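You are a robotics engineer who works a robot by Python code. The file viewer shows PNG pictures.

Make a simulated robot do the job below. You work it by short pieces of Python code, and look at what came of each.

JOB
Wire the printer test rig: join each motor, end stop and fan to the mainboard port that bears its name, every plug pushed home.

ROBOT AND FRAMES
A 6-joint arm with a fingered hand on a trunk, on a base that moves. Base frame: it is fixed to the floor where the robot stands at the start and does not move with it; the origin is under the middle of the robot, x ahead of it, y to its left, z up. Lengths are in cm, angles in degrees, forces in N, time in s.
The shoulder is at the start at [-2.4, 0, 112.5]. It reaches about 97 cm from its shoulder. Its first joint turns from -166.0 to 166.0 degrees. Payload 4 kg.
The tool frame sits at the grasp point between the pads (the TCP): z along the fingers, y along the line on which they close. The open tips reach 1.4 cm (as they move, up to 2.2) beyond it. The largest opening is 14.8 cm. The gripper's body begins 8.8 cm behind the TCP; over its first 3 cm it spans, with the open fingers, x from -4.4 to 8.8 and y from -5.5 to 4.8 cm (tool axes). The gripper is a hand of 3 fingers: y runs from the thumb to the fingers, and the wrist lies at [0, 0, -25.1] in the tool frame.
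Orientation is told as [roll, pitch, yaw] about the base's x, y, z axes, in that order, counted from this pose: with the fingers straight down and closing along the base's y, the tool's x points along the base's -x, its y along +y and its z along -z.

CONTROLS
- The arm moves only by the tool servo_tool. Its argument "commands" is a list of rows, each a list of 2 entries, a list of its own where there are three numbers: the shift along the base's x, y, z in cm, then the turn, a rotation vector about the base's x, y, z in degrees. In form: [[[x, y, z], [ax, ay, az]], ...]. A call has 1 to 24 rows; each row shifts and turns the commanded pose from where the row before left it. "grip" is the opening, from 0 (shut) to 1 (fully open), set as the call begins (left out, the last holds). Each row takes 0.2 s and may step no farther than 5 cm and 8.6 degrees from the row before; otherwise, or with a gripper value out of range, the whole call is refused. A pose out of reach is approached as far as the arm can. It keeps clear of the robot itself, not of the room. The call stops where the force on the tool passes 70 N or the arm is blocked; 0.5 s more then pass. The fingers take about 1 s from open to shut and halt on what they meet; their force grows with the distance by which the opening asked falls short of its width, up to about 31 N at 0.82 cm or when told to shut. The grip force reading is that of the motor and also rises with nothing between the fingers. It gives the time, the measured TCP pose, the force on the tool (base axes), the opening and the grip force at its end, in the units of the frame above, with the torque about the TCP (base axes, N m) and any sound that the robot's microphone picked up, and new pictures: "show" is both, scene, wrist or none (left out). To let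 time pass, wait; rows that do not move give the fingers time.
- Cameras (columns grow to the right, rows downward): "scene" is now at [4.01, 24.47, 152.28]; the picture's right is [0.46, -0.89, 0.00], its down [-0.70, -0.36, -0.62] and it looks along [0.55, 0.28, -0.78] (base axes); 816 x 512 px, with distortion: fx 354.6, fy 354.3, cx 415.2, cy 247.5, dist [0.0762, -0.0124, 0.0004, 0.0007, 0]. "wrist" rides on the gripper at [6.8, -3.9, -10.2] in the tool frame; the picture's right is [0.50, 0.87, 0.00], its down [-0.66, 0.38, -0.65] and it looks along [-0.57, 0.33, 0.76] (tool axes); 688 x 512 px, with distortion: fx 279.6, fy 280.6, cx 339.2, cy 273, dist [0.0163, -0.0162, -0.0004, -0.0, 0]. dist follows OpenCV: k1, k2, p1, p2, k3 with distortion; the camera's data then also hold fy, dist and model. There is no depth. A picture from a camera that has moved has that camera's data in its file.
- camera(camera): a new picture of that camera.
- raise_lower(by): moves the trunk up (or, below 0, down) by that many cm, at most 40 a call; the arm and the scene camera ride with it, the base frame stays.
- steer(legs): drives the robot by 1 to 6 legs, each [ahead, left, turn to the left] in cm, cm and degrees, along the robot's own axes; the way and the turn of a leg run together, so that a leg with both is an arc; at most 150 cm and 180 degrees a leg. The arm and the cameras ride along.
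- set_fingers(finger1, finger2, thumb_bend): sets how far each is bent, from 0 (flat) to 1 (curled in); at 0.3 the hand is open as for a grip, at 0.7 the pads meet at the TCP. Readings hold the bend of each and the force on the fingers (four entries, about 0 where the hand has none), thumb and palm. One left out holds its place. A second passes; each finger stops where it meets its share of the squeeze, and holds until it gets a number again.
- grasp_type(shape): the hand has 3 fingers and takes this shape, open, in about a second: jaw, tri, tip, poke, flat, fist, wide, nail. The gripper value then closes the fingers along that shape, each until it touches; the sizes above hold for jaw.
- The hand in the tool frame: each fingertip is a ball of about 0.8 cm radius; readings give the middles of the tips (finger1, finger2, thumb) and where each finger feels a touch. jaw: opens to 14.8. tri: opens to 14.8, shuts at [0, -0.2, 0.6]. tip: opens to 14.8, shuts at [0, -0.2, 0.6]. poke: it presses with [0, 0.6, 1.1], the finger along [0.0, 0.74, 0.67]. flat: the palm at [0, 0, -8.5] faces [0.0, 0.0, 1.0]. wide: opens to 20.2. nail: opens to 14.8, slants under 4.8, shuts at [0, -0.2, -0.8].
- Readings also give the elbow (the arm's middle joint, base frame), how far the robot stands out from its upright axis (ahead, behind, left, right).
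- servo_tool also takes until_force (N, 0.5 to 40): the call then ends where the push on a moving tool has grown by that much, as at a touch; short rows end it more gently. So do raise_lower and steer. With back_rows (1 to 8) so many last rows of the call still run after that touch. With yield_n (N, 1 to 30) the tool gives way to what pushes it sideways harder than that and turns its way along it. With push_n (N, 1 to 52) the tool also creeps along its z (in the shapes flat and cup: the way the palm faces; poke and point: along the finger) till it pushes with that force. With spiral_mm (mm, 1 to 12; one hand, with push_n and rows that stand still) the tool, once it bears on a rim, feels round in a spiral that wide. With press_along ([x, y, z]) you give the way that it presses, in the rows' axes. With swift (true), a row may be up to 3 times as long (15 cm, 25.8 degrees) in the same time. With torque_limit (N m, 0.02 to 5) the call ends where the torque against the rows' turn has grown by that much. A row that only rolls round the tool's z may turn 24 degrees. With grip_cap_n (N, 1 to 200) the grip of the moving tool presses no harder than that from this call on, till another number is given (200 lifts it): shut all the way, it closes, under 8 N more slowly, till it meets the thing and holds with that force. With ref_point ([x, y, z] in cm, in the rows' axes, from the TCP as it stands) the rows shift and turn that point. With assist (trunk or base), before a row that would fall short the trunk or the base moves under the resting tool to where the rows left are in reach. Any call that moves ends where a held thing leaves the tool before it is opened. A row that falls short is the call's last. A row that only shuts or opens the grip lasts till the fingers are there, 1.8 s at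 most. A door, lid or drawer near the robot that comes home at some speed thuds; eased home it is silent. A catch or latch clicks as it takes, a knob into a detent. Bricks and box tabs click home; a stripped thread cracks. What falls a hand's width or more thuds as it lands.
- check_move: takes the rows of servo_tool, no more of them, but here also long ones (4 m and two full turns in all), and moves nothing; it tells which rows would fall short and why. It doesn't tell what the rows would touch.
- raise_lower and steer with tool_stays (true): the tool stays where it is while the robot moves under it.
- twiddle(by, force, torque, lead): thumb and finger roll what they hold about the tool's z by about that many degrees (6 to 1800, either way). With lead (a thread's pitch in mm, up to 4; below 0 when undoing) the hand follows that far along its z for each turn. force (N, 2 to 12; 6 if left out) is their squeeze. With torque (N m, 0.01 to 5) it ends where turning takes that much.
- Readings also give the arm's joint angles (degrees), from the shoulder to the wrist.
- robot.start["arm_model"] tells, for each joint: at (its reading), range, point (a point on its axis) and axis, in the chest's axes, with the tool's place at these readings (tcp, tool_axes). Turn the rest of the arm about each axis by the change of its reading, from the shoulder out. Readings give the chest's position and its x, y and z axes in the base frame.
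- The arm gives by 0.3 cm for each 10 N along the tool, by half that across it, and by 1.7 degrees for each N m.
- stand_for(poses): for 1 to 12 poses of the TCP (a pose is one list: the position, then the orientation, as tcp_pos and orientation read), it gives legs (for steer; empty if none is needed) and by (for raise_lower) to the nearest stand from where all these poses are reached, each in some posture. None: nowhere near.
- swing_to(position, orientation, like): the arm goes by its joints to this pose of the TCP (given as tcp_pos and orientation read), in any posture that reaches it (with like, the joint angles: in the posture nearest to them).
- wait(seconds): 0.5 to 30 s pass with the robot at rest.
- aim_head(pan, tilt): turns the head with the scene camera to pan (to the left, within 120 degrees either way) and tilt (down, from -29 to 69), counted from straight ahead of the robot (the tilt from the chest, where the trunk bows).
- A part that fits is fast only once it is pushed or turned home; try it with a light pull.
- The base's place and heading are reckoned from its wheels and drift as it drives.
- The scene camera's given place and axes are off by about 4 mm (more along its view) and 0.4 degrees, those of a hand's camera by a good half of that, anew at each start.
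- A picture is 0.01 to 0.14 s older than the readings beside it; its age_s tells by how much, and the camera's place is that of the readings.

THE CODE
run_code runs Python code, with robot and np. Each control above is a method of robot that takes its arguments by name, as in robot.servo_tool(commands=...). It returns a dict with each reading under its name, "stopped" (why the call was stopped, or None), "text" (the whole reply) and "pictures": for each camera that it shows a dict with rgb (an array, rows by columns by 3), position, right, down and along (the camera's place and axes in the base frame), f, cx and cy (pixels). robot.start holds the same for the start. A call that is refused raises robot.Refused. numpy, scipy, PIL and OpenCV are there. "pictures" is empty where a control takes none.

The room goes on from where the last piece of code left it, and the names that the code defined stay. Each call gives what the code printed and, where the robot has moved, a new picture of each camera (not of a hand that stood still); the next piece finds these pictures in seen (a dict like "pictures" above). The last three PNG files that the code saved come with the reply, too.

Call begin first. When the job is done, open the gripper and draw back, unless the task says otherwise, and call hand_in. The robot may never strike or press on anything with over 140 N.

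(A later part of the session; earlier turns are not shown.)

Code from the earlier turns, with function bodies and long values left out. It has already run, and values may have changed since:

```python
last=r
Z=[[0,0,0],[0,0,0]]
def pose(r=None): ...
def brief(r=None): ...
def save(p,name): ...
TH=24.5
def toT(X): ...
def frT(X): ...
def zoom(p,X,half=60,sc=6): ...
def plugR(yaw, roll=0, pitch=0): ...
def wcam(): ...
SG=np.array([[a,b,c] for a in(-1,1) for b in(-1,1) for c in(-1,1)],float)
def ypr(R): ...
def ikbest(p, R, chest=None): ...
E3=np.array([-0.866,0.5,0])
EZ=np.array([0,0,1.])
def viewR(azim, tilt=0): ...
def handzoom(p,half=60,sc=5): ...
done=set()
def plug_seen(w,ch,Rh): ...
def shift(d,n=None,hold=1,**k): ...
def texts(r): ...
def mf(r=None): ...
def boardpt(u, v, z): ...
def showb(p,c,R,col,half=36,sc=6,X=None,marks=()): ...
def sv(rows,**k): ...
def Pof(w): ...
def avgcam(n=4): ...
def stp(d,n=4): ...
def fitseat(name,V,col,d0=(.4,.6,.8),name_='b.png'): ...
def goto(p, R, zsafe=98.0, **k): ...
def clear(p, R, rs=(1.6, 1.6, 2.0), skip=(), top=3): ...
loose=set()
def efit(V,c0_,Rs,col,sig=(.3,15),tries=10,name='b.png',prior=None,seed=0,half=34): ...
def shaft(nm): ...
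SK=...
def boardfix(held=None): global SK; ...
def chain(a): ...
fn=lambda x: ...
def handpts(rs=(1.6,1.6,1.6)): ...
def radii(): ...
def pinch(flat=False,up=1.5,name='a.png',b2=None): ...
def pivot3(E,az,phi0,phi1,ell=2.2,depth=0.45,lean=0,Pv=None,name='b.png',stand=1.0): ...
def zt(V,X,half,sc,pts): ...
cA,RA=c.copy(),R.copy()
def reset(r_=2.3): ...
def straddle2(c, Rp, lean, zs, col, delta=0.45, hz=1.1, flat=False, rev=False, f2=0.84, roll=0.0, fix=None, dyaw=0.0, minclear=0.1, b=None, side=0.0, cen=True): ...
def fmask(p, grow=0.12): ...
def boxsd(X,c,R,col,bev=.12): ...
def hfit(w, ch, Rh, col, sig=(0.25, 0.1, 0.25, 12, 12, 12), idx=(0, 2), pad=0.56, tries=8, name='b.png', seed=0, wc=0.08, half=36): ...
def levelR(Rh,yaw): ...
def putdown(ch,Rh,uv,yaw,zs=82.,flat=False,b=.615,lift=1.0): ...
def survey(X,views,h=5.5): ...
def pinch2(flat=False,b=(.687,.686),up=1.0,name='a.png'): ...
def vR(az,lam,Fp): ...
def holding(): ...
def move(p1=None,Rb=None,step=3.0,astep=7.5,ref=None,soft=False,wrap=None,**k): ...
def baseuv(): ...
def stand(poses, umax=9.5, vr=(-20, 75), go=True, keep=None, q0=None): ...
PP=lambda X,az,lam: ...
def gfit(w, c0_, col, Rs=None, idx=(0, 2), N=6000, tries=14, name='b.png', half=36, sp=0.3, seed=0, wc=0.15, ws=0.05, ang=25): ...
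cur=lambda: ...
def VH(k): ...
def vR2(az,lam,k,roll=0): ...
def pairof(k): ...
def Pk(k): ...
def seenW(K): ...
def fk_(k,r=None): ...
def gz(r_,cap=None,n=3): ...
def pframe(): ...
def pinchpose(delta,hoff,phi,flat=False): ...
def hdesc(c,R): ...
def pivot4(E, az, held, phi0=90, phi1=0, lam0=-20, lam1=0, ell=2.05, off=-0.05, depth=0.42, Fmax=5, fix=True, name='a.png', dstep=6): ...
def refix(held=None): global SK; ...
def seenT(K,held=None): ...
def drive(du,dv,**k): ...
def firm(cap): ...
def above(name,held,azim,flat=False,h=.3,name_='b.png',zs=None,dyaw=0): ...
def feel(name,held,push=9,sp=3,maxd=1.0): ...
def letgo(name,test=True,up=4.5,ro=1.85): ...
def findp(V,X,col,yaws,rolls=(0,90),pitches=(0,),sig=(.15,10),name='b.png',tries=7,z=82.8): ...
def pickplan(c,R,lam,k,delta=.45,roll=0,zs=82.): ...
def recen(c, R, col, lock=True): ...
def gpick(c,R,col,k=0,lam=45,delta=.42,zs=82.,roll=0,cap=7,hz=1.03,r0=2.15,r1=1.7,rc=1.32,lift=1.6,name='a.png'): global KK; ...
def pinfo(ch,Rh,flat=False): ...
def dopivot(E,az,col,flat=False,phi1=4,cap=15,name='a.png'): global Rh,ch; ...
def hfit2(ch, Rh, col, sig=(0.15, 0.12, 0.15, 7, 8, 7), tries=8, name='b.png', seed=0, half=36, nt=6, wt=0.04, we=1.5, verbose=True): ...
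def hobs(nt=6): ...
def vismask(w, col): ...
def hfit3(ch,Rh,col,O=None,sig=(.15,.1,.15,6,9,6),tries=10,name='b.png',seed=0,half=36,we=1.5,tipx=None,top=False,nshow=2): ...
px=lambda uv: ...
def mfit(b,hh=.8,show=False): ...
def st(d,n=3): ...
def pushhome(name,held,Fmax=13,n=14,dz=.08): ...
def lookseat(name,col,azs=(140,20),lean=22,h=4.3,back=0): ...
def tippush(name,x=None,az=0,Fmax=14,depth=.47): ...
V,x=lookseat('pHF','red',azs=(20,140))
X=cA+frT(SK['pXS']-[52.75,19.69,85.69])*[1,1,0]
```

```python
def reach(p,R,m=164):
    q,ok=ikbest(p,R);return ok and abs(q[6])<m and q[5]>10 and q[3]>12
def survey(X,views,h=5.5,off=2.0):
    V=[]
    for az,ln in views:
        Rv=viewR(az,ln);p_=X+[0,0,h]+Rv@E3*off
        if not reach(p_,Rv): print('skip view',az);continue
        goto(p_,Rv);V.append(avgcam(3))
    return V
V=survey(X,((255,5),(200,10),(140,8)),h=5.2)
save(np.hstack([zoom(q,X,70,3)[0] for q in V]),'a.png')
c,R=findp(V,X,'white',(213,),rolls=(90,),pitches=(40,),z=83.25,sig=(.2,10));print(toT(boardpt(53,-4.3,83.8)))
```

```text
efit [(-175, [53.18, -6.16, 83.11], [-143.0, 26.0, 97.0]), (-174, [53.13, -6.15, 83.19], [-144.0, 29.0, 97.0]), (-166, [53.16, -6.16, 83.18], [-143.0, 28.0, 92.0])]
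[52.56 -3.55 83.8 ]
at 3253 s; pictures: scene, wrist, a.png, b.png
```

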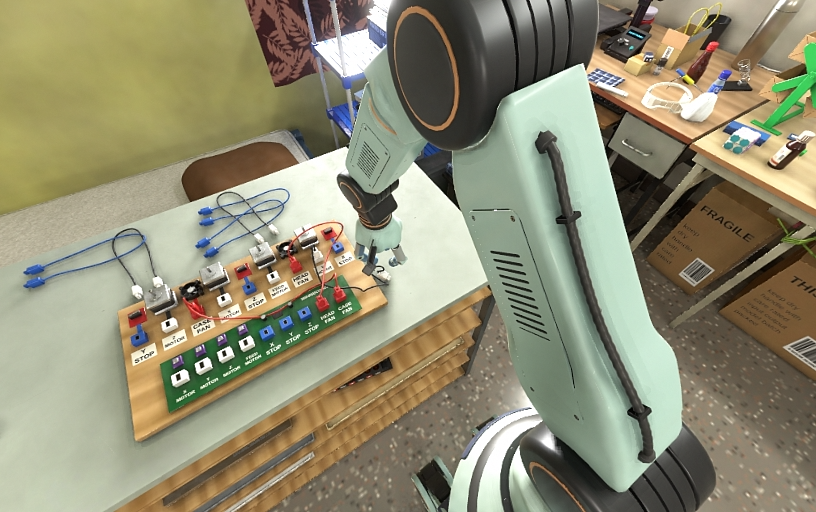

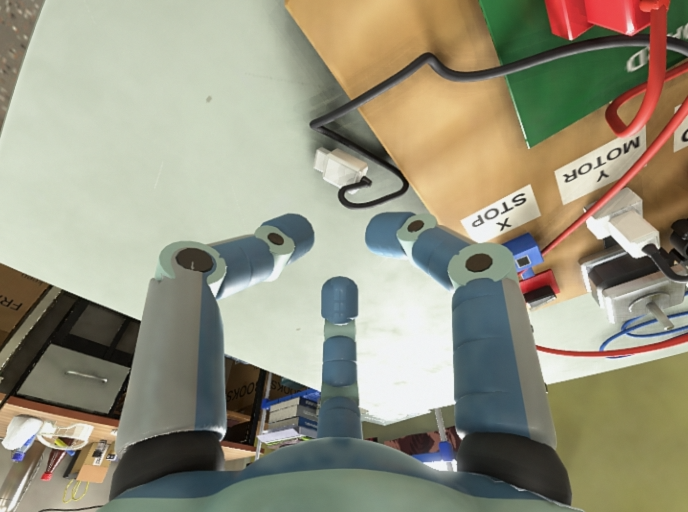

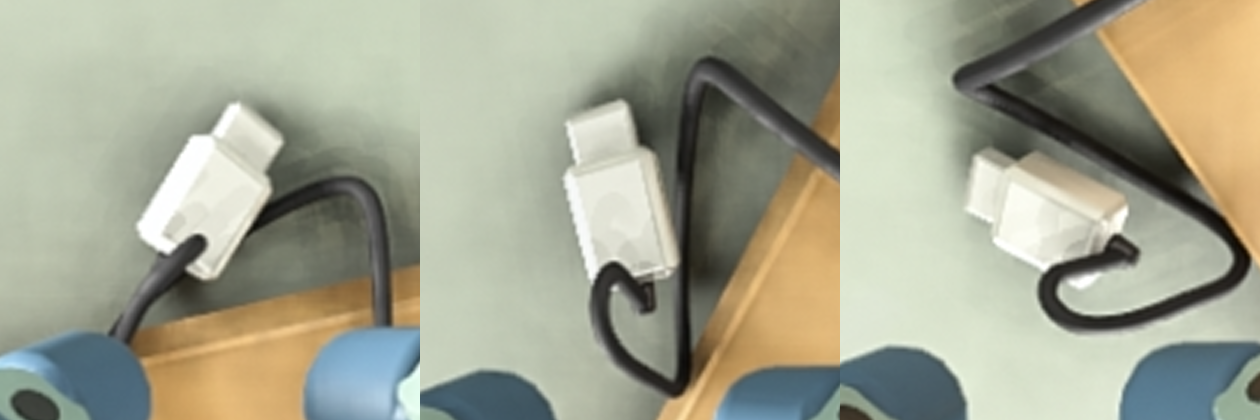

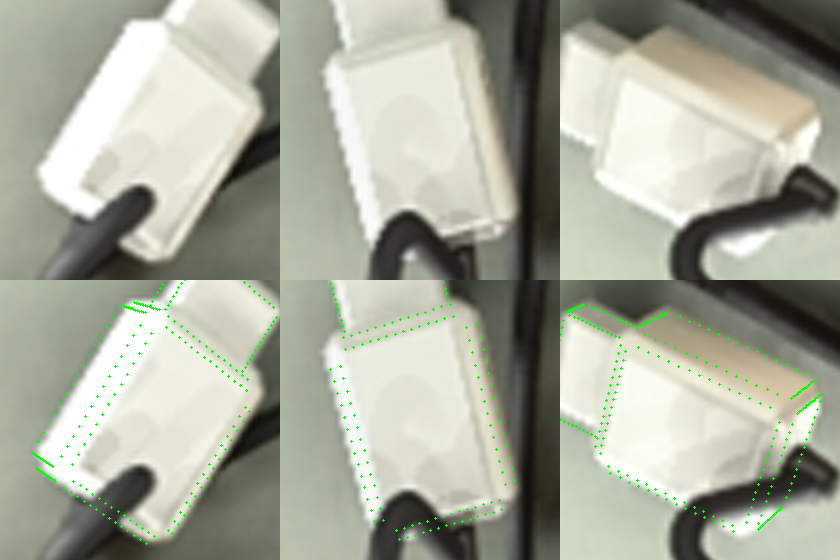

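```python
cA,RA=c.copy(),R.copy();yw,pt,_=ypr(R);Rq=plugR(TH+yw,0,pt)
def posefor(c,Rq,lam,k,roll,dyaw,fwd,up,rc):
    Rg=vR2(ypr(Rq)[0]+180+dyaw,lam,k,roll);P=c+Rq[:,0]*fwd+Rq[:,2]*up;K=-VH(k)[:,0]*rc/2+EZ*.55;return P-Rg@K,Rg
for lam in (5,15,25):
  for roll in (0,-10,-20):
    for dy in (0,-15):
        p_,Rg=posefor(c,Rq,lam,0,roll,dy,-.4,0,1.57);print(lam,roll,dy,clear(p_,Rg,(1.95,)*3,top=2),clear(p_,Rg,(1.6,)*3,top=1))
for k in (0,1,2):
    p_,Rg=posefor(c,Rq,15,k,-10,-15,-.4,0,1.57);print(k,ikbest(p_,Rg),clear(p_,Rg,(1.95,)*3))
```

```text
5 0 0 [(-0.58, 'board', 'f21'), (0.27, 'table', 'f20')] [(-0.55, 'board', 'f22')]
5 0 -15 [(-0.75, 'board', 'f21'), (0.27, 'table', 'f20')] [(-0.56, 'board', 'f22')]
5 -10 0 [(-0.43, 'board', 'f21'), (-0.03, 'table', 'th0')] [(-0.14, 'board', 'f21')]
5 -10 -15 [(-0.55, 'board', 'f21'), (-0.03, 'table', 'th0')] [(-0.29, 'board', 'f21')]
5 -20 0 [(-0.31, 'table', 'th0'), (-0.1, 'board', 'f21')] [(-0.19, 'table', 'th0')]
5 -20 -15 [(-0.31, 'table', 'th0'), (-0.19, 'board', 'f21')] [(-0.19, 'table', 'th0')]
15 0 0 [(-0.72, 'board', 'f22'), (0.24, 'table', 'f20')] [(-0.69, 'board', 'f22')]
15 0 -15 [(-0.77, 'board', 'f21'), (0.24, 'table', 'f20')] [(-0.69, 'board', 'f22')]
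15 -10 0 [(-0.52, 'board', 'f21'), (-0.06, 'table', 'th0')] [(-0.27, 'board', 'f22')]
15 -10 -15 [(-0.64, 'board', 'f21'), (-0.06, 'table', 'th0')] [(-0.35, 'board', 'f21')]
15 -20 0 [(-0.34, 'table', 'th0'), (-0.21, 'board', 'f21')] [(-0.19, 'table', 'th0')]
15 -20 -15 [(-0.34, 'table', 'th0'), (-0.29, 'board', 'f21')] [(-0.19, 'table', 'th0')]
25 0 0 [(-0.9, 'board', 'f22'), (0.21, 'table', 'f20')] [(-0.84, 'board', 'f22')]
25 0 -15 [(-0.9, 'board', 'f22'), (0.21, 'table', 'f20')] [(-0.84, 'board', 'f22')]
25 -10 0 [(-0.59, 'board', 'f21'), (-0.08, 'table', 'th0')] [(-0.44, 'board', 'f22')]
25 -10 -15 [(-0.72, 'board', 'f21'), (-0.08, 'table', 'th0')] [(-0.44, 'board', 'f22')]
25 -20 0 [(-0.36, 'table', 'th0'), (-0.32, 'board', 'f21')] [(-0.19, 'table', 'th0')]
25 -20 -15 [(-0.4, 'board', 'f21'), (-0.36, 'table', 'th0')] [(-0.19, 'table', 'th0')]
0 (array([   0.,   42.,    0.,   94.,    4.,   54., -147.]), True) [(-0.64, 'board', 'f21'), (-0.06, 'table', 'th0'), (2.43, 'pcb', 'f25')]
1 (array([ 0., 42.,  0., 94.,  4., 54., 93.]), True) [(-0.64, 'board', 'th1'), (-0.06, 'table', 'f10'), (2.43, 'pcb', 'th5')]
2 (array([  0.,  42.,   0.,  94.,   4.,  54., -27.]), True) [(-0.64, 'board', 'f11'), (-0.06, 'table', 'f20'), (2.43, 'pcb', 'f15')]
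at 3253 s; pictures: none, as the robot has not moved
```

```python
Q2,e=zt(V,X,70,3,[None,(258,385),(402,255)]);Q3,e3_=zt(V,X,70,3,[(358,190),(287,68),(122,78)]);print(toT(Q2),e,toT(Q3),e3_)
sv([Z]*7,grip=0.,grip_cap_n=6);K=np.array(last['fingertips']).mean(0);Rv=viewR(200,0)
S0=toT(Q2)+[-.3,2.4,0];S0[2]=85.05
goto(frT(S0+[0,0,3])-Rv@K,Rv);shift(frT(S0)-seenW(K),hold=2);g=[wcam()];print(mf())
for i in range(4):
    r=shift(frT([.1,-1.45,-.15 if i>=2 else 0]),n=3,hold=2);print(mf().round(1))
g.append(wcam());shift(frT([0,1.,0]),n=2);shift([0,0,4],n=3);reset()
X=c+frT([0,-2.5,0]);V=survey(X,((140,8),(200,10),(255,5)),h=5.5)
save(np.hstack([zoom(q,X,105,2)[0] for q in V]),'a.png')
```

```text
[55.97 -3.86 83.43] [0.14, 0.14] [50.21 -5.79 83.18] [0.01, 0.05, 0.04]
[-0.15  0.37 -0.3 ]
[ 0.1 -0.2  0.2]
[-0.3 -0.1  0.2]
[ 0.5 -0.3 -0. ]
[ 0.1  0.2 -0.7]
at 3275 s; pictures: scene, wrist, a.png
```

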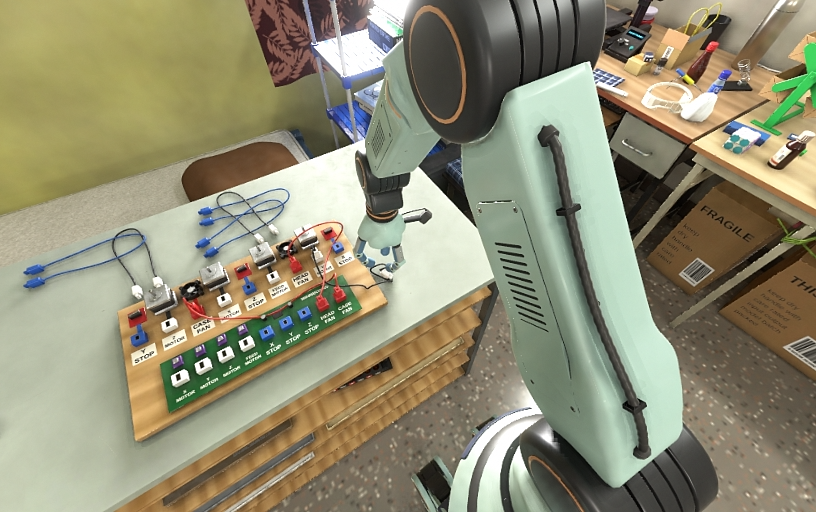

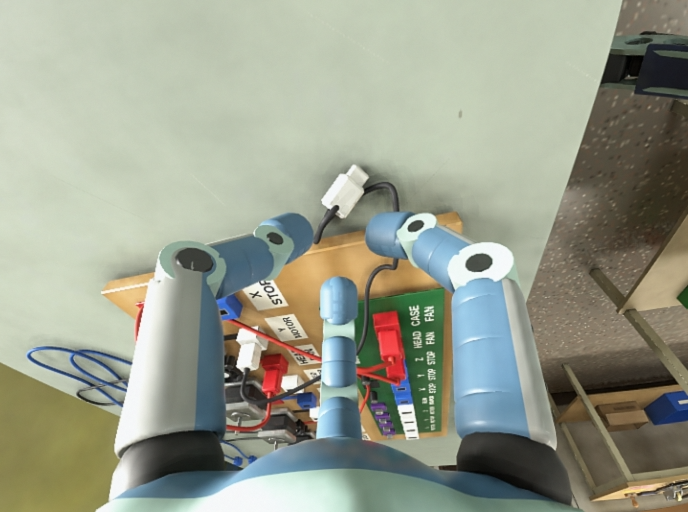

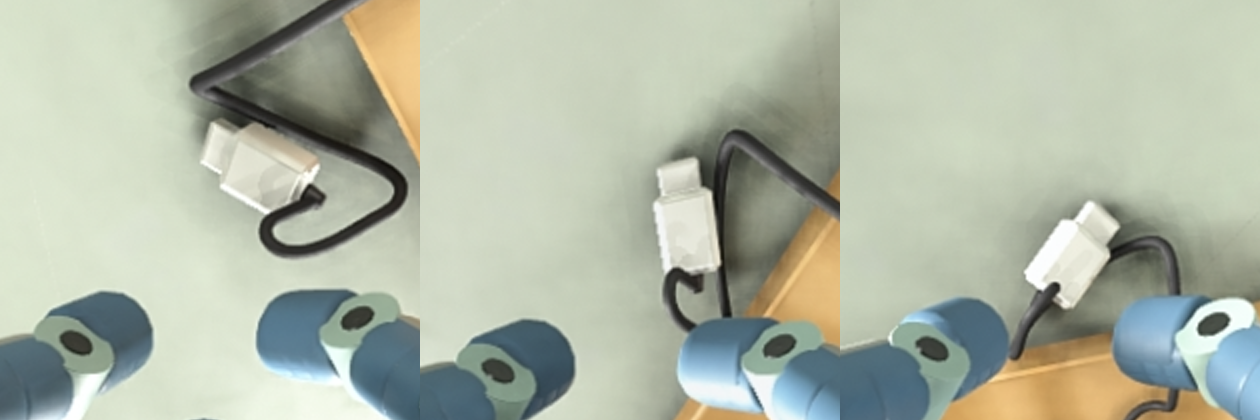

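```python
c,R=findp(V,c+frT([0,-.8,0]),'white',(210,),rolls=(90,),pitches=(25,),z=83.1,sig=(.2,10));yw,pt,ro=ypr(R)
KK=1;r0=2.0;gz(2.8,200);gz(r0);K=Pk(KK);n=plugR(TH+yw)[:,0]
Rg=vR2(yw,3,KK);P=c-n*.15;P[2]=83.15
print(clear(P-Rg@K,Rg,(r0,)*3))
goto(P+[0,0,3.5]-Rg@K,Rg);g=[]
for h in (1.6,1.0,.5,.1):
    shift(P+[0,0,h]-seenW(K),hold=3);w=wcam();g.append(w);print(mf().round(1),last['finger forces'])
save(np.vstack([np.hstack([handzoom(q,56,3) for q in g]),np.hstack([showb(q,c,R,'white',56,3,X=Pof(q)) for q in g])]),'a.png')
```

```text
efit [(-135, [53.32, -6.86, 82.97], [-147.0, 26.0, 89.0]), (-135, [53.31, -6.86, 82.99], [-147.0, 27.0, 90.0]), (-133, [53.31, -6.85, 82.96], [-147.0, 27.0, 88.0])]
[(0.2, 'table', 'f10'), (0.23, 'board', 'f22'), (3.99, 'pcb', 'f23')]
[-0.1  0.1  0.2] [0.0, 0.1, 0.1, 0.1, 0.1, 0.1]
[-0.2 -0.5  1.1] [0.0, 0.1, 0.0, 0.1, 0.0, 0.0]
[ 0.6 -0.8  1.2] [0.0, 0.0, 0.0, 0.1, 0.0, 0.0]
[ 0.6 -1.9  1.6] [0.1, 0.0, 0.0, 0.0, 0.0, 0.1]
at 3283 s; pictures: scene, wrist, b.png, a.png
```

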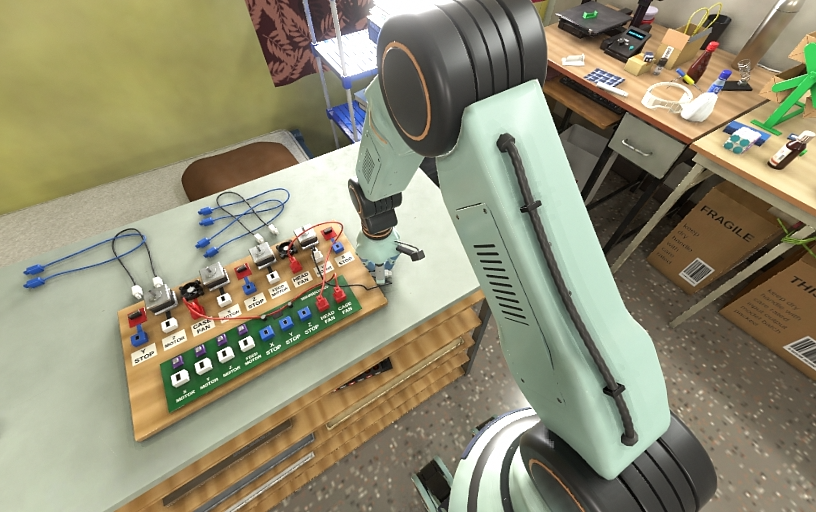

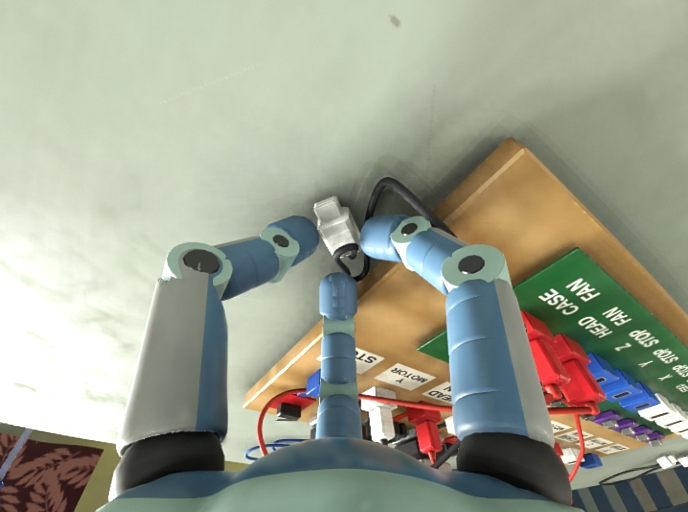

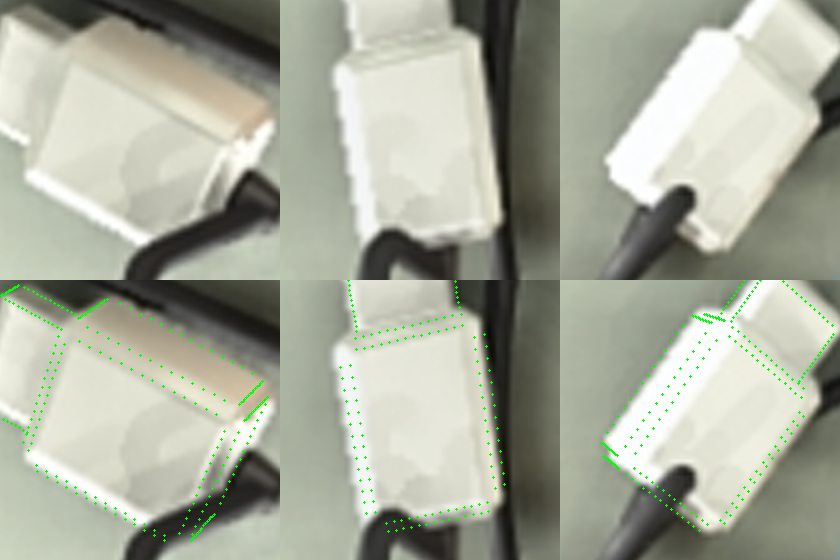

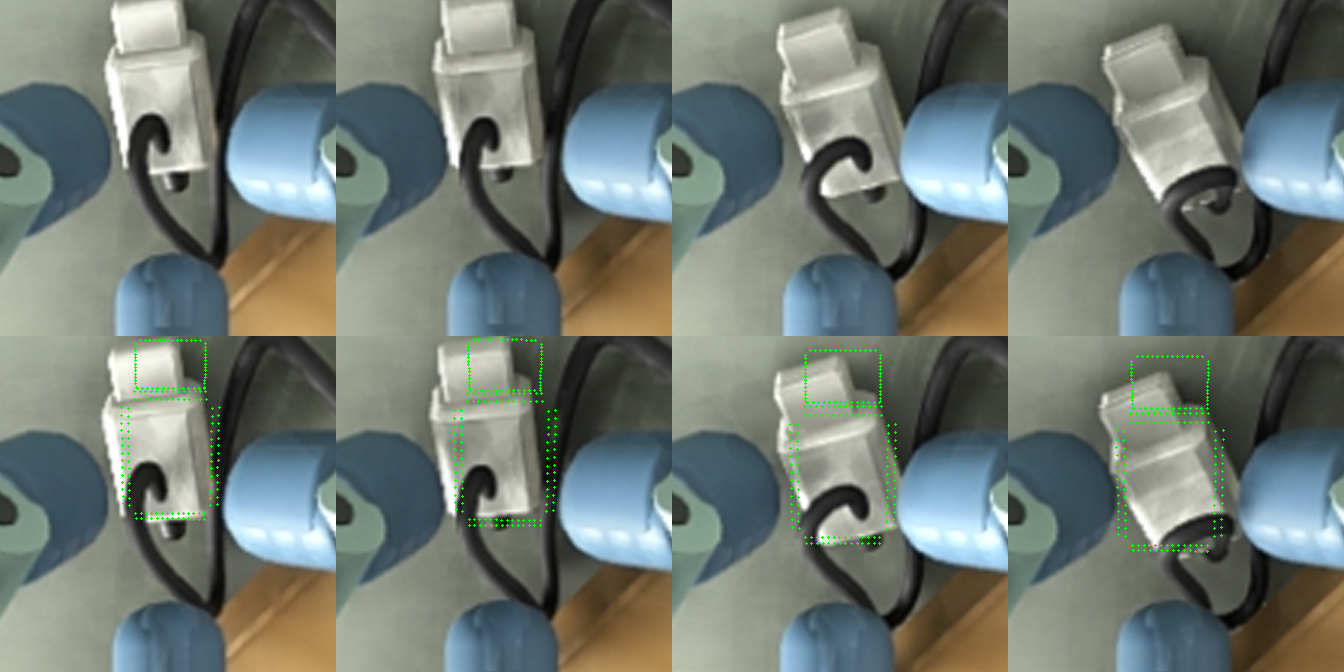

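```python
w=avgcam(3);c2,R2=efit([w],c+[0,0,-.3],[plugR(TH+yw+20,90,5),plugR(TH+yw+20,70,5),plugR(TH+yw+20,110,5)],'white',sig=(.2,10),tries=8,name='b.png',prior=lambda c,R:.5*((min((SG*np.array([1.05,.585,.8])@R.T+c)[:,2])-81.93)/.1)**2)
T=np.array(last['fingertips']);print([((seenW(t)-c2)@plugR(TH+ypr(R2)[0])).round(2).tolist() for t in T],[toT(seenW(t)).round(2).tolist() for t in T]);fk_(1)
```

```text
efit [(-47, [53.52, -6.58, 82.62], [-125.0, -2.0, 89.0]), (-33, [53.48, -6.7, 82.64], [-125.0, 4.0, 95.0]), (-27, [53.57, -6.88, 82.88], [-130.0, 5.0, 112.0])]
[[-0.63, -1.62, 0.75], [-2.68, 1.18, 0.92], [0.75, 1.58, 0.75]] [[52.55, -5.14, 83.37], [56.02, -5.06, 83.54], [54.38, -8.1, 83.37]]
tips [[-0.99, -1.77, 0.6], [1.97, 0.06, 0.59], [-1.07, 1.71, 0.59]] touch [] ff [0.1, 0.0, 0.0] gf 0.0 F [ 0.6 -1.9  1.6]
at 3283 s; pictures: b.png
```

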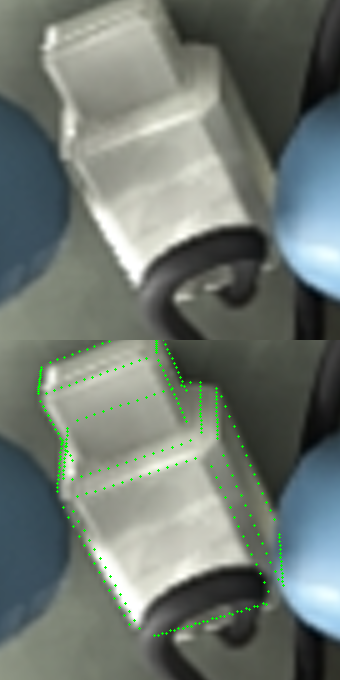

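```python
shift(frT([0,-.4,0]),n=2,hold=1);shift([0,0,-.2],hold=2);print(mf().round(1),toT(seenW(Pk(1))))
gz(1.55,4,5);fk_(1);g=[wcam()]
for i in range(4):
    r=shift(frT([.25,-2.0,0]),n=4,hold=2);fk_(1);g.append(wcam())
    if r['stopped']: print(r['stopped']);break
save(np.hstack([handzoom(q,66,2) for q in g]),'a.png')
```

```text
[0.  0.2 0.6] [53.57 -7.11 83.05]
tips [[-0.68, -1.49, 0.58], [1.66, 0.03, 0.47], [-0.83, 1.6, 0.66]] touch [[-0.64, -0.85, 0.64], None, [-0.9, 0.81, 0.59]] ff [2.6, 0.0, 2.1] gf 3.4 F [-0.2  0.3  0.9]
tips [[-0.68, -1.49, 0.58], [1.56, -0.02, 0.54], [-0.78, 1.41, 0.56]] touch [[-0.59, -0.92, 0.63], None, [-0.9, 0.76, 0.54]] ff [3.7, 0.0, 3.1] gf 3.5 F [-0.   0.6  1. ]
tips [[-0.73, -1.6, 0.58], [1.56, -0.02, 0.54], [-0.77, 1.32, 0.58]] touch [[-0.66, -0.9, 0.57], None, [-0.89, 0.74, 0.51]] ff [4.0, 0.0, 3.2] gf 4.2 F [-0.3  0.3  1.2]
tips [[-0.57, -1.58, 0.63], [1.44, 0.19, 0.45], [-0.77, 1.32, 0.58]] touch [[-0.53, -0.94, 0.65], None, [-0.94, 0.76, 0.53]] ff [3.5, 0.0, 3.0] gf 3.7 F [-0.2  0.7  0.5]
tips [[-0.57, -1.58, 0.63], [1.3, 0.08, 0.43], [-0.77, 1.32, 0.58]] touch [[-0.5, -0.89, 0.54], None, [-0.85, 0.7, 0.53]] ff [3.3, 0.1, 2.9] gf 3.9 F [0.1 0.6 1.7]
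at 3291 s; pictures: scene, wrist, a.png
```

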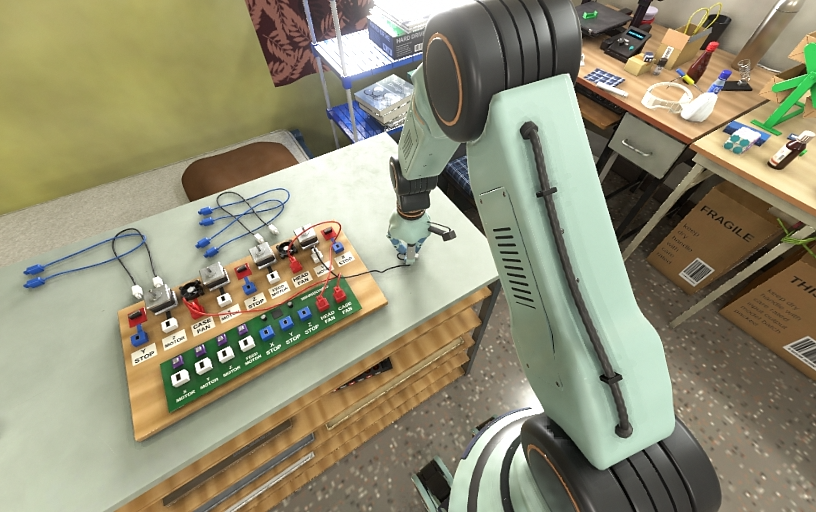

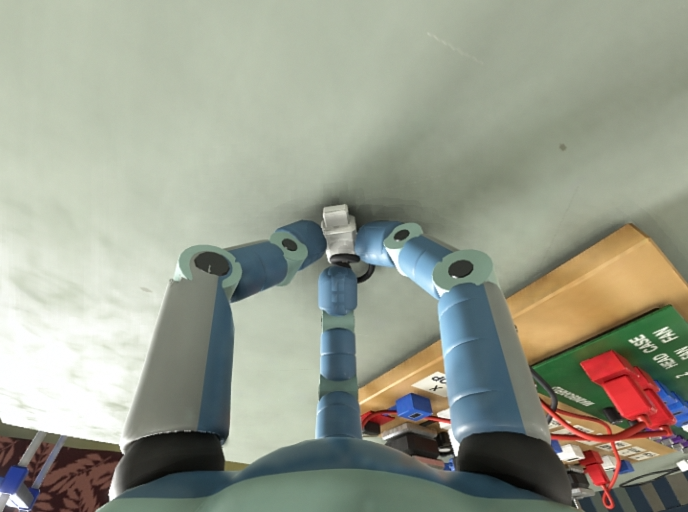

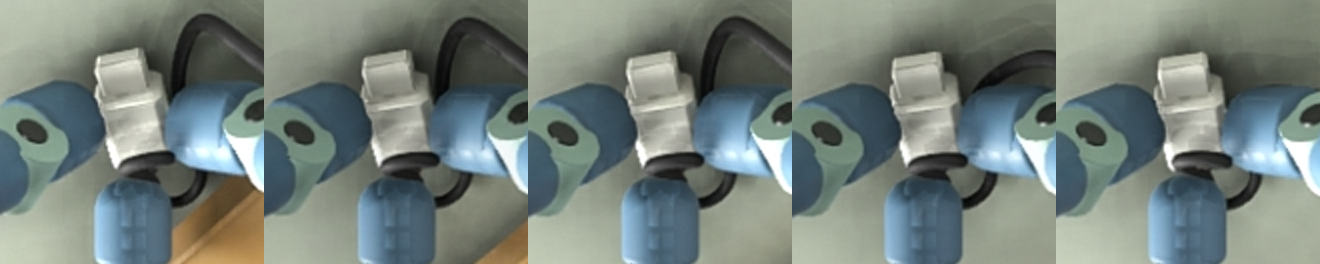

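```python
REV=True
_pf0=pframe
def pframe():
    Pc,Fp=_pf0();return Pc,(Fp*[-1,-1,1] if REV else Fp)
KK=1
r=sv([[[0,0,.1],[0,0,0]]]*6+[[[0,0,.3],[0,0,0]]]*3+[Z]*3);fk_(1);print(r['stopped'])
ch,Rh=pinchpose(.05,.42,90,True);O=hobs();ch,Rh=hfit3(ch,Rh,'white',O,sig=(.2,.1,.15,6,10,6),tries=6);print(pinfo(ch,Rh,True))
```

```text
tips [[-0.57, -1.58, 0.63], [1.3, 0.08, 0.43], [-0.77, 1.32, 0.58]] touch [[-0.54, -0.85, 0.56], None, [-0.88, 0.7, 0.49]] ff [3.9, 0.0, 3.1] gf 4.3 F [0.2 0.3 0. ]
None
-27.7 {'c': [-0.84, -0.04, 1.14], 'phi': -102.1, 'yaw': 5.1, 'roll': -84.7} tip [-2.64  0.12  0.75]
-24.0 {'c': [-0.79, 0.0, 1.22], 'phi': -105.9, 'yaw': 3.1, 'roll': -86.9} tip [-2.57  0.1   0.71]
-23.2 {'c': [-0.9, 0.06, 1.21], 'phi': -109.4, 'yaw': 1.3, 'roll': -88.6} tip [-2.65  0.1   0.59]
touches in plug [[-0.27, 0.63, 0.83], [0.25, 0.56, -0.77]] ff [3.9 0.  3.1]
(np.float64(0.05630092478053274), np.float64(0.5571733162354781), np.float64(102.09550107174074))
at 3299 s; pictures: scene, wrist, b.png
```

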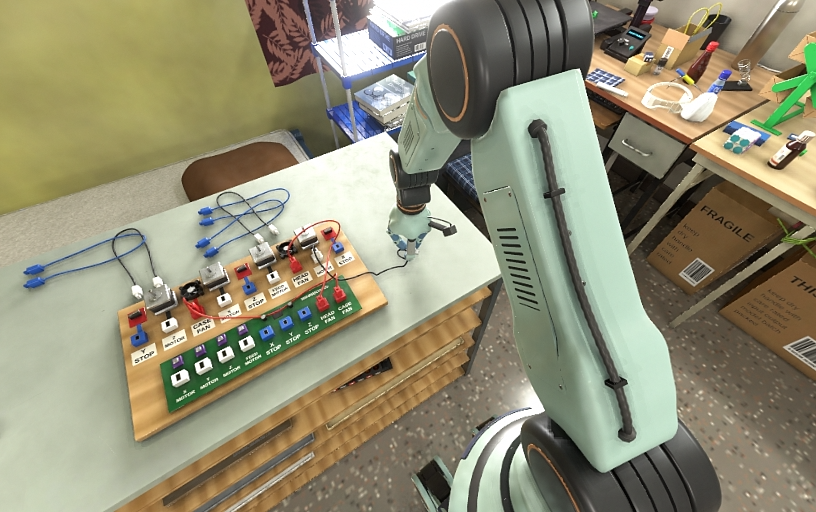

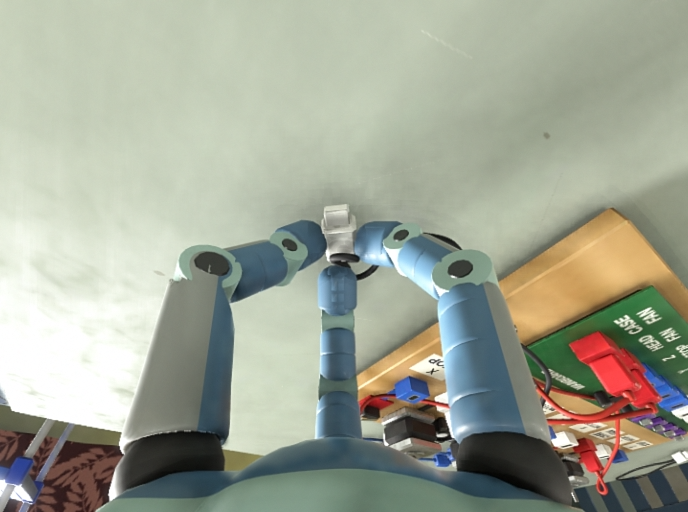

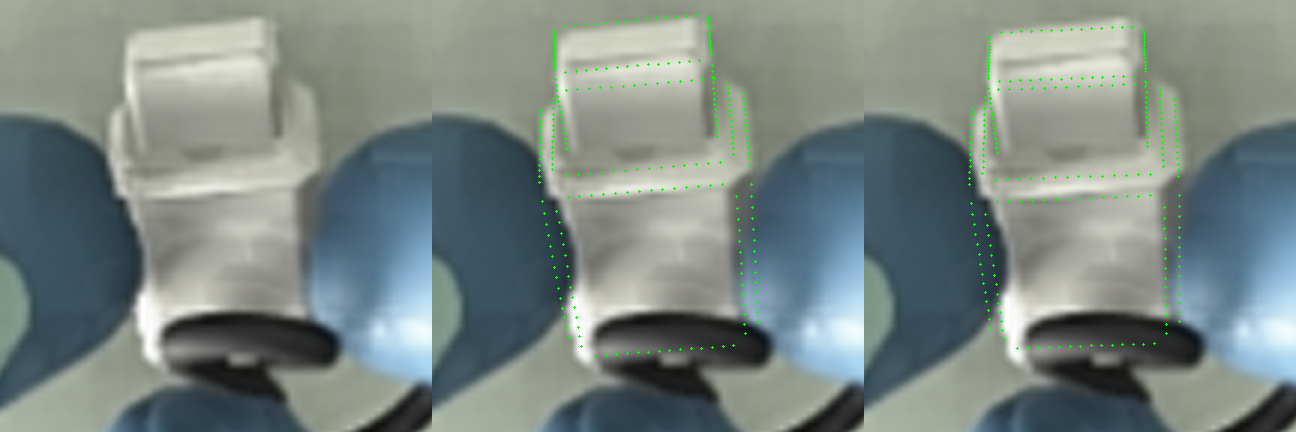

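```python
Pc,Fp=pframe();Rw=vR(33+8,0,Fp);P=toT(seenW(Pc));P[2]=83.6;move(frT(P+[0,.8,0])-Rw@Pc,Rw,ref=Pc,step=.4,astep=3)
for i in range(12):
    F=stp([0,0,-.08],3);print(round(seenW(Pk(1))[2]-82,2),F.round(1),last['finger forces'][0],last['finger forces'][4],[None if t is None else round(t[2],2) for t in last['touch']])
    if F[2]>4.5: break
g=[wcam()];sv([[[0,0,.1],[0,0,0]]]*6+[[[0,0,.3],[0,0,0]]]*2+[Z]*3);fk_(1)
ch,Rh=pinchpose(.05,.42,95,True);O=hobs();ch,Rh=hfit3(ch,Rh,'white',O,sig=(.2,.1,.15,6,10,6),tries=6);print(np.round(pinfo(ch,Rh,True),2))
```

```text
1.6 [-0.2 -0.4  0.2] 3.9 3.0 [0.62, None, 0.5]
1.42 [-0.1  0.3  0.1] 3.8 3.1 [0.55, None, 0.53]
1.29 [ 0.  -0.2  0.3] 3.9 3.0 [0.64, None, 0.48]
1.29 [-0.1  0.2 -0.1] 3.8 3.0 [0.62, None, 0.55]
1.21 [-0.5  0.3  0.8] 4.1 3.1 [0.65, None, 0.49]
1.18 [-0.5 -0.2  3.2] 4.4 3.2 [0.6, None, 0.47]
1.16 [ 0.8 -0.4  4.2] 4.0 3.8 [0.69, None, 0.53]
1.14 [ 0.5 -0.4  4.8] 4.2 3.6 [0.58, None, 0.47]
tips [[-0.68, -1.34, 0.59], [1.41, 0.08, 0.44], [-0.77, 1.32, 0.58]] touch [[-0.65, -0.81, 0.62], None, [-0.9, 0.75, 0.47]] ff [4.2, 0.1, 3.4] gf 4.4 F [ 0.3 -0.1  0.3]
-39.5 {'c': [-0.76, 0.03, 1.16], 'phi': -98.7, 'yaw': 4.1, 'roll': -85.8} tip [-2.58  0.16  0.88]
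-37.4 {'c': [-0.9, 0.02, 1.16], 'phi': -106.9, 'yaw': 3.4, 'roll': -86.5} tip [-2.66  0.13  0.62]
-35.7 {'c': [-0.92, -0.04, 1.06], 'phi': -104.5, 'yaw': 4.8, 'roll': -84.9} tip [-2.71  0.12  0.6 ]
touches in plug [[-0.09, 0.59, 0.85], [0.29, 0.6, -0.72]] ff [4.2 0.  3.4]
[-0.05  0.58 98.74]
at 3312 s; pictures: scene, wrist, b.png
```

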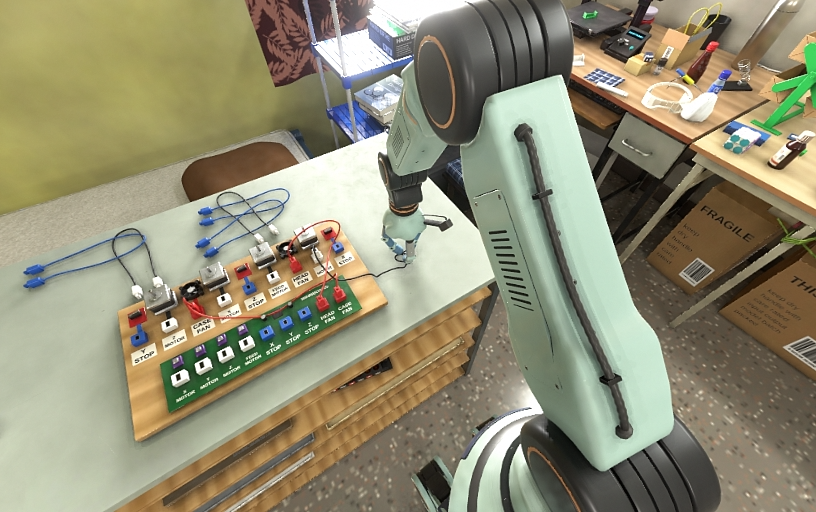

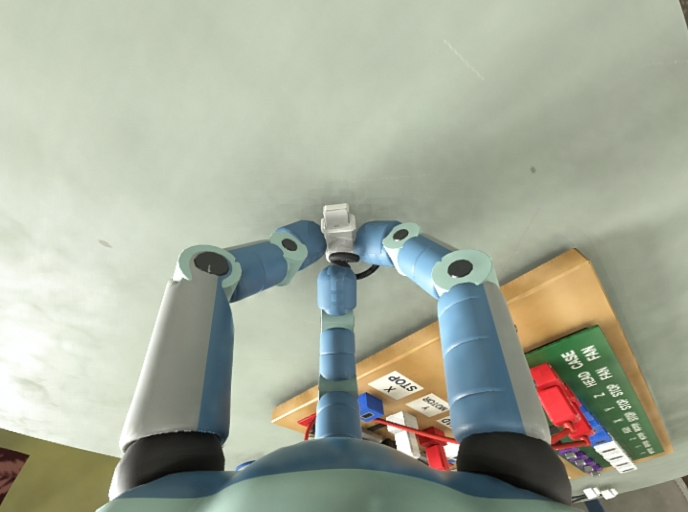

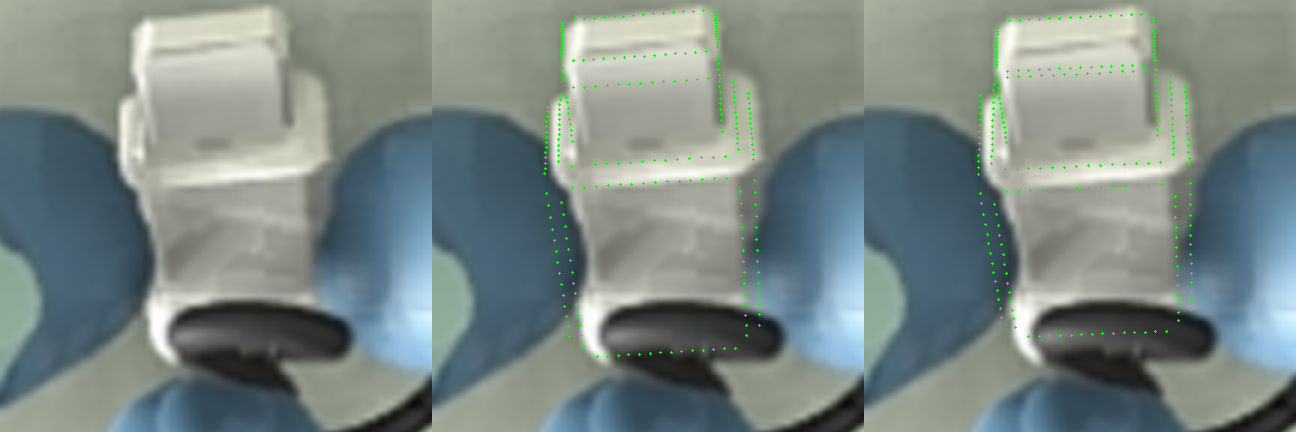

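```python
held=(ch,Rh,'white');Pc,Fp=pframe();Rw=vR(25,-6,Fp)
move(pose()[0]+[0,0,4],step=.7);move(frT([60,-8,93.5])-Rw@Pc,Rw,ref=Pc,step=1.,astep=4);fk_(1)
S=shaft('dFM');print(S)
S=toT(S) if abs(S[0]-71)>3 else S
move(frT(S+[-4,-5,4.5])-Rw@Pc,Rw,ref=Pc,step=1.,astep=4);fk_(1)
move(frT(S+[0,0,3])-Rw@Pc,Rw,ref=Pc,step=.8);Q,w=seenT(Pc,held);S=shaft('dFM');S=toT(S) if abs(S[0]-71)>3 else S;print(Q-S);fk_(1);brief()
cs,Rs=plug_seen(w,ch,Rh);save(showb(w,cs,Rs,'white',60,5,marks=[np.array([frT(S+[.25*np.cos(a),.25*np.sin(a),0]) for a in np.arange(0,6.3,.5)])]),'a.png')
```

```text
tips [[-0.68, -1.34, 0.59], [1.41, 0.08, 0.44], [-0.77, 1.32, 0.58]] touch [[-0.73, -0.95, 0.66], None, [-0.9, 0.75, 0.49]] ff [4.0, 0.1, 3.4] gf 3.9 F [-0.6  0.2  0. ]
[71.   15.08 89.26]
tips [[-0.68, -1.34, 0.59], [1.41, 0.08, 0.44], [-0.77, 1.32, 0.58]] touch [[-0.65, -0.87, 0.55], None, [-0.9, 0.8, 0.49]] ff [4.0, 0.0, 3.5] gf 3.9 F [-0.2  0.6  0.3]
[ 0.16 -0.13  3.46]
tips [[-0.68, -1.34, 0.59], [1.41, 0.08, 0.44], [-0.77, 1.32, 0.58]] touch [[-0.64, -0.89, 0.63], None, [-0.86, 0.79, 0.46]] ff [3.8, 0.0, 3.4] gf 3.6 F [-0.5  0.7 -0.3]
t 3322.4 p [59.02, 43.71, 93.34] o [2.8, -5.4, 21.2] F [-0.7, 0.4, -0.3] w 1.75 ff [3.8, 0.0, 0.0, 0.0, 3.4, 0.0] J [-19.3, 50.2, 0.0, 57.6, -2.1, 59.1, -67.5]
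at 3322 s; pictures: scene, wrist, a.png
```

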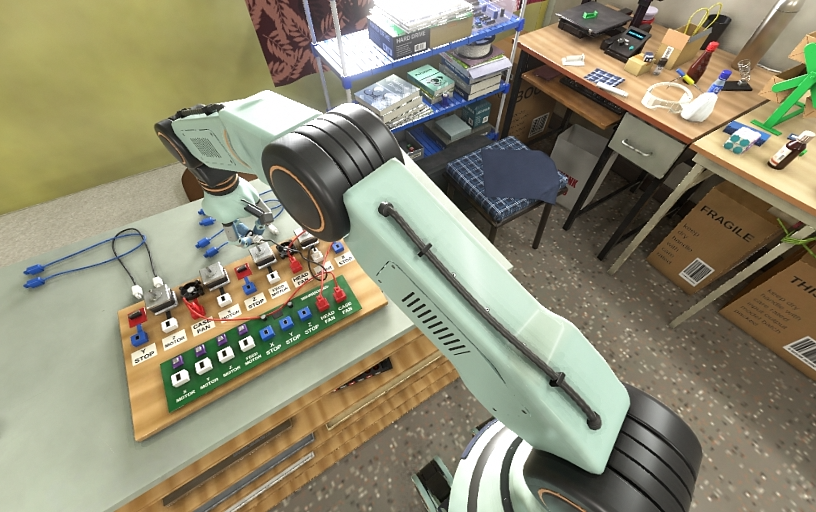

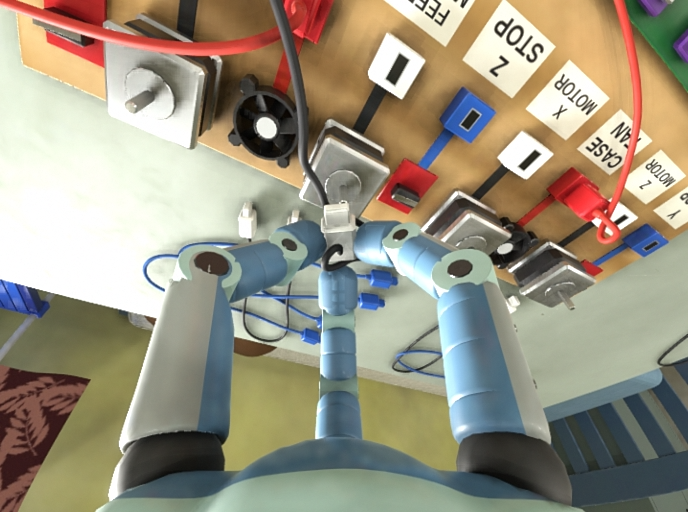

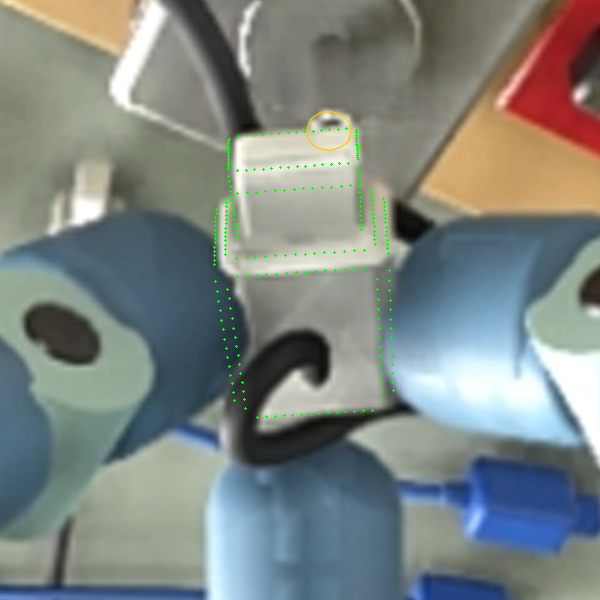

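```python
off=np.array([-.09,-.04,0])
for h in (2.0,1.45):
    Q,w=seenT(Pc,held);shift(frT(shaft('dFM')+off+[0,0,h]-Q),hold=3)
Q,w=seenT(Pc,held);e=shaft('dFM')+off-Q
if np.hypot(*e[:2])>.08: shift(frT([e[0],e[1],0]),n=1,hold=2)
g=[w]
for i in range(16):
    F=stp([0,0,-.09],3);Q,w=seenT(Pk(1),held);e=Q-shaft('dFM');print(e.round(2),F.round(1),last['finger forces'][0],last['finger forces'][1],last['finger forces'][4])
    if i%4==3: g.append(w)
    if F[2]>7.5 or e[2]<.52: break
g.append(w);sv([[[0,0,.1],[0,0,0]]]*5+[[[0,0,.4],[0,0,0]]]*3+[Z]*2);fk_(1)
save(np.hstack([handzoom(q,40,3) for q in g]),'a.png')
ch,Rh=pinchpose(.0,.1,90,True);O=hobs();ch,Rh=hfit3(ch,Rh,'white',O,sig=(.2,.1,.25,6,14,6),tries=6);print(np.round(pinfo(ch,Rh,True),2))
```

```text
[-0.11 -0.04  1.32] [-0.1  0.1 -0.5] 3.9 0.1 3.5
[-0.08 -0.08  1.25] [0.1 0.2 1.3] 3.3 0.0 3.2
[-0.09 -0.07  1.24] [-0.1 -0.2  2.1] 4.4 0.0 4.1
[-0.13 -0.08  1.2 ] [-0.2  0.2  2.2] 4.7 0.1 4.5
[-0.14 -0.08  1.15] [0.  0.1 3.7] 4.8 0.2 5.1
[-0.1   0.05  1.12] [-0.3  0.1  4.5] 4.2 0.0 4.4
[-0.12  0.05  1.11] [-0.2 -0.   4.6] 4.3 0.0 4.5
[-0.12  0.04  1.08] [-0.1 -0.1  6.4] 4.5 0.1 4.8
[-0.14  0.03  1.07] [0.  0.9 7.7] 5.0 0.0 4.8
tips [[-0.47, -1.32, 0.62], [1.33, 0.02, 0.45], [-0.82, 1.41, 0.61]] touch [[-0.63, -0.71, 0.56], None, [-0.76, 0.84, 0.56]] ff [3.1, 0.0, 3.3] gf 2.8 F [-0.1 -0.4 -0.3]
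-28.1 {'c': [-0.87, 0.07, 1.23], 'phi': -102.5, 'yaw': -1.6, 'roll': -88.1} tip [-2.68  0.02  0.83]
-25.7 {'c': [-0.96, 0.05, 1.11], 'phi': -103.1, 'yaw': -1.4, 'roll': -86.6} tip [-2.76  0.01  0.7 ]
-23.3 {'c': [-0.89, 0.12, 1.21], 'phi': -103.0, 'yaw': -4.4, 'roll': -84.8} tip [-2.68 -0.02  0.79]
touches in plug [[-0.08, 0.62, 0.8], [0.08, 0.64, -0.81]] ff [2.1 0.  2.2]
[  0.05   0.58 102.44]
at 3338 s; pictures: scene, wrist, a.png, b.png
```

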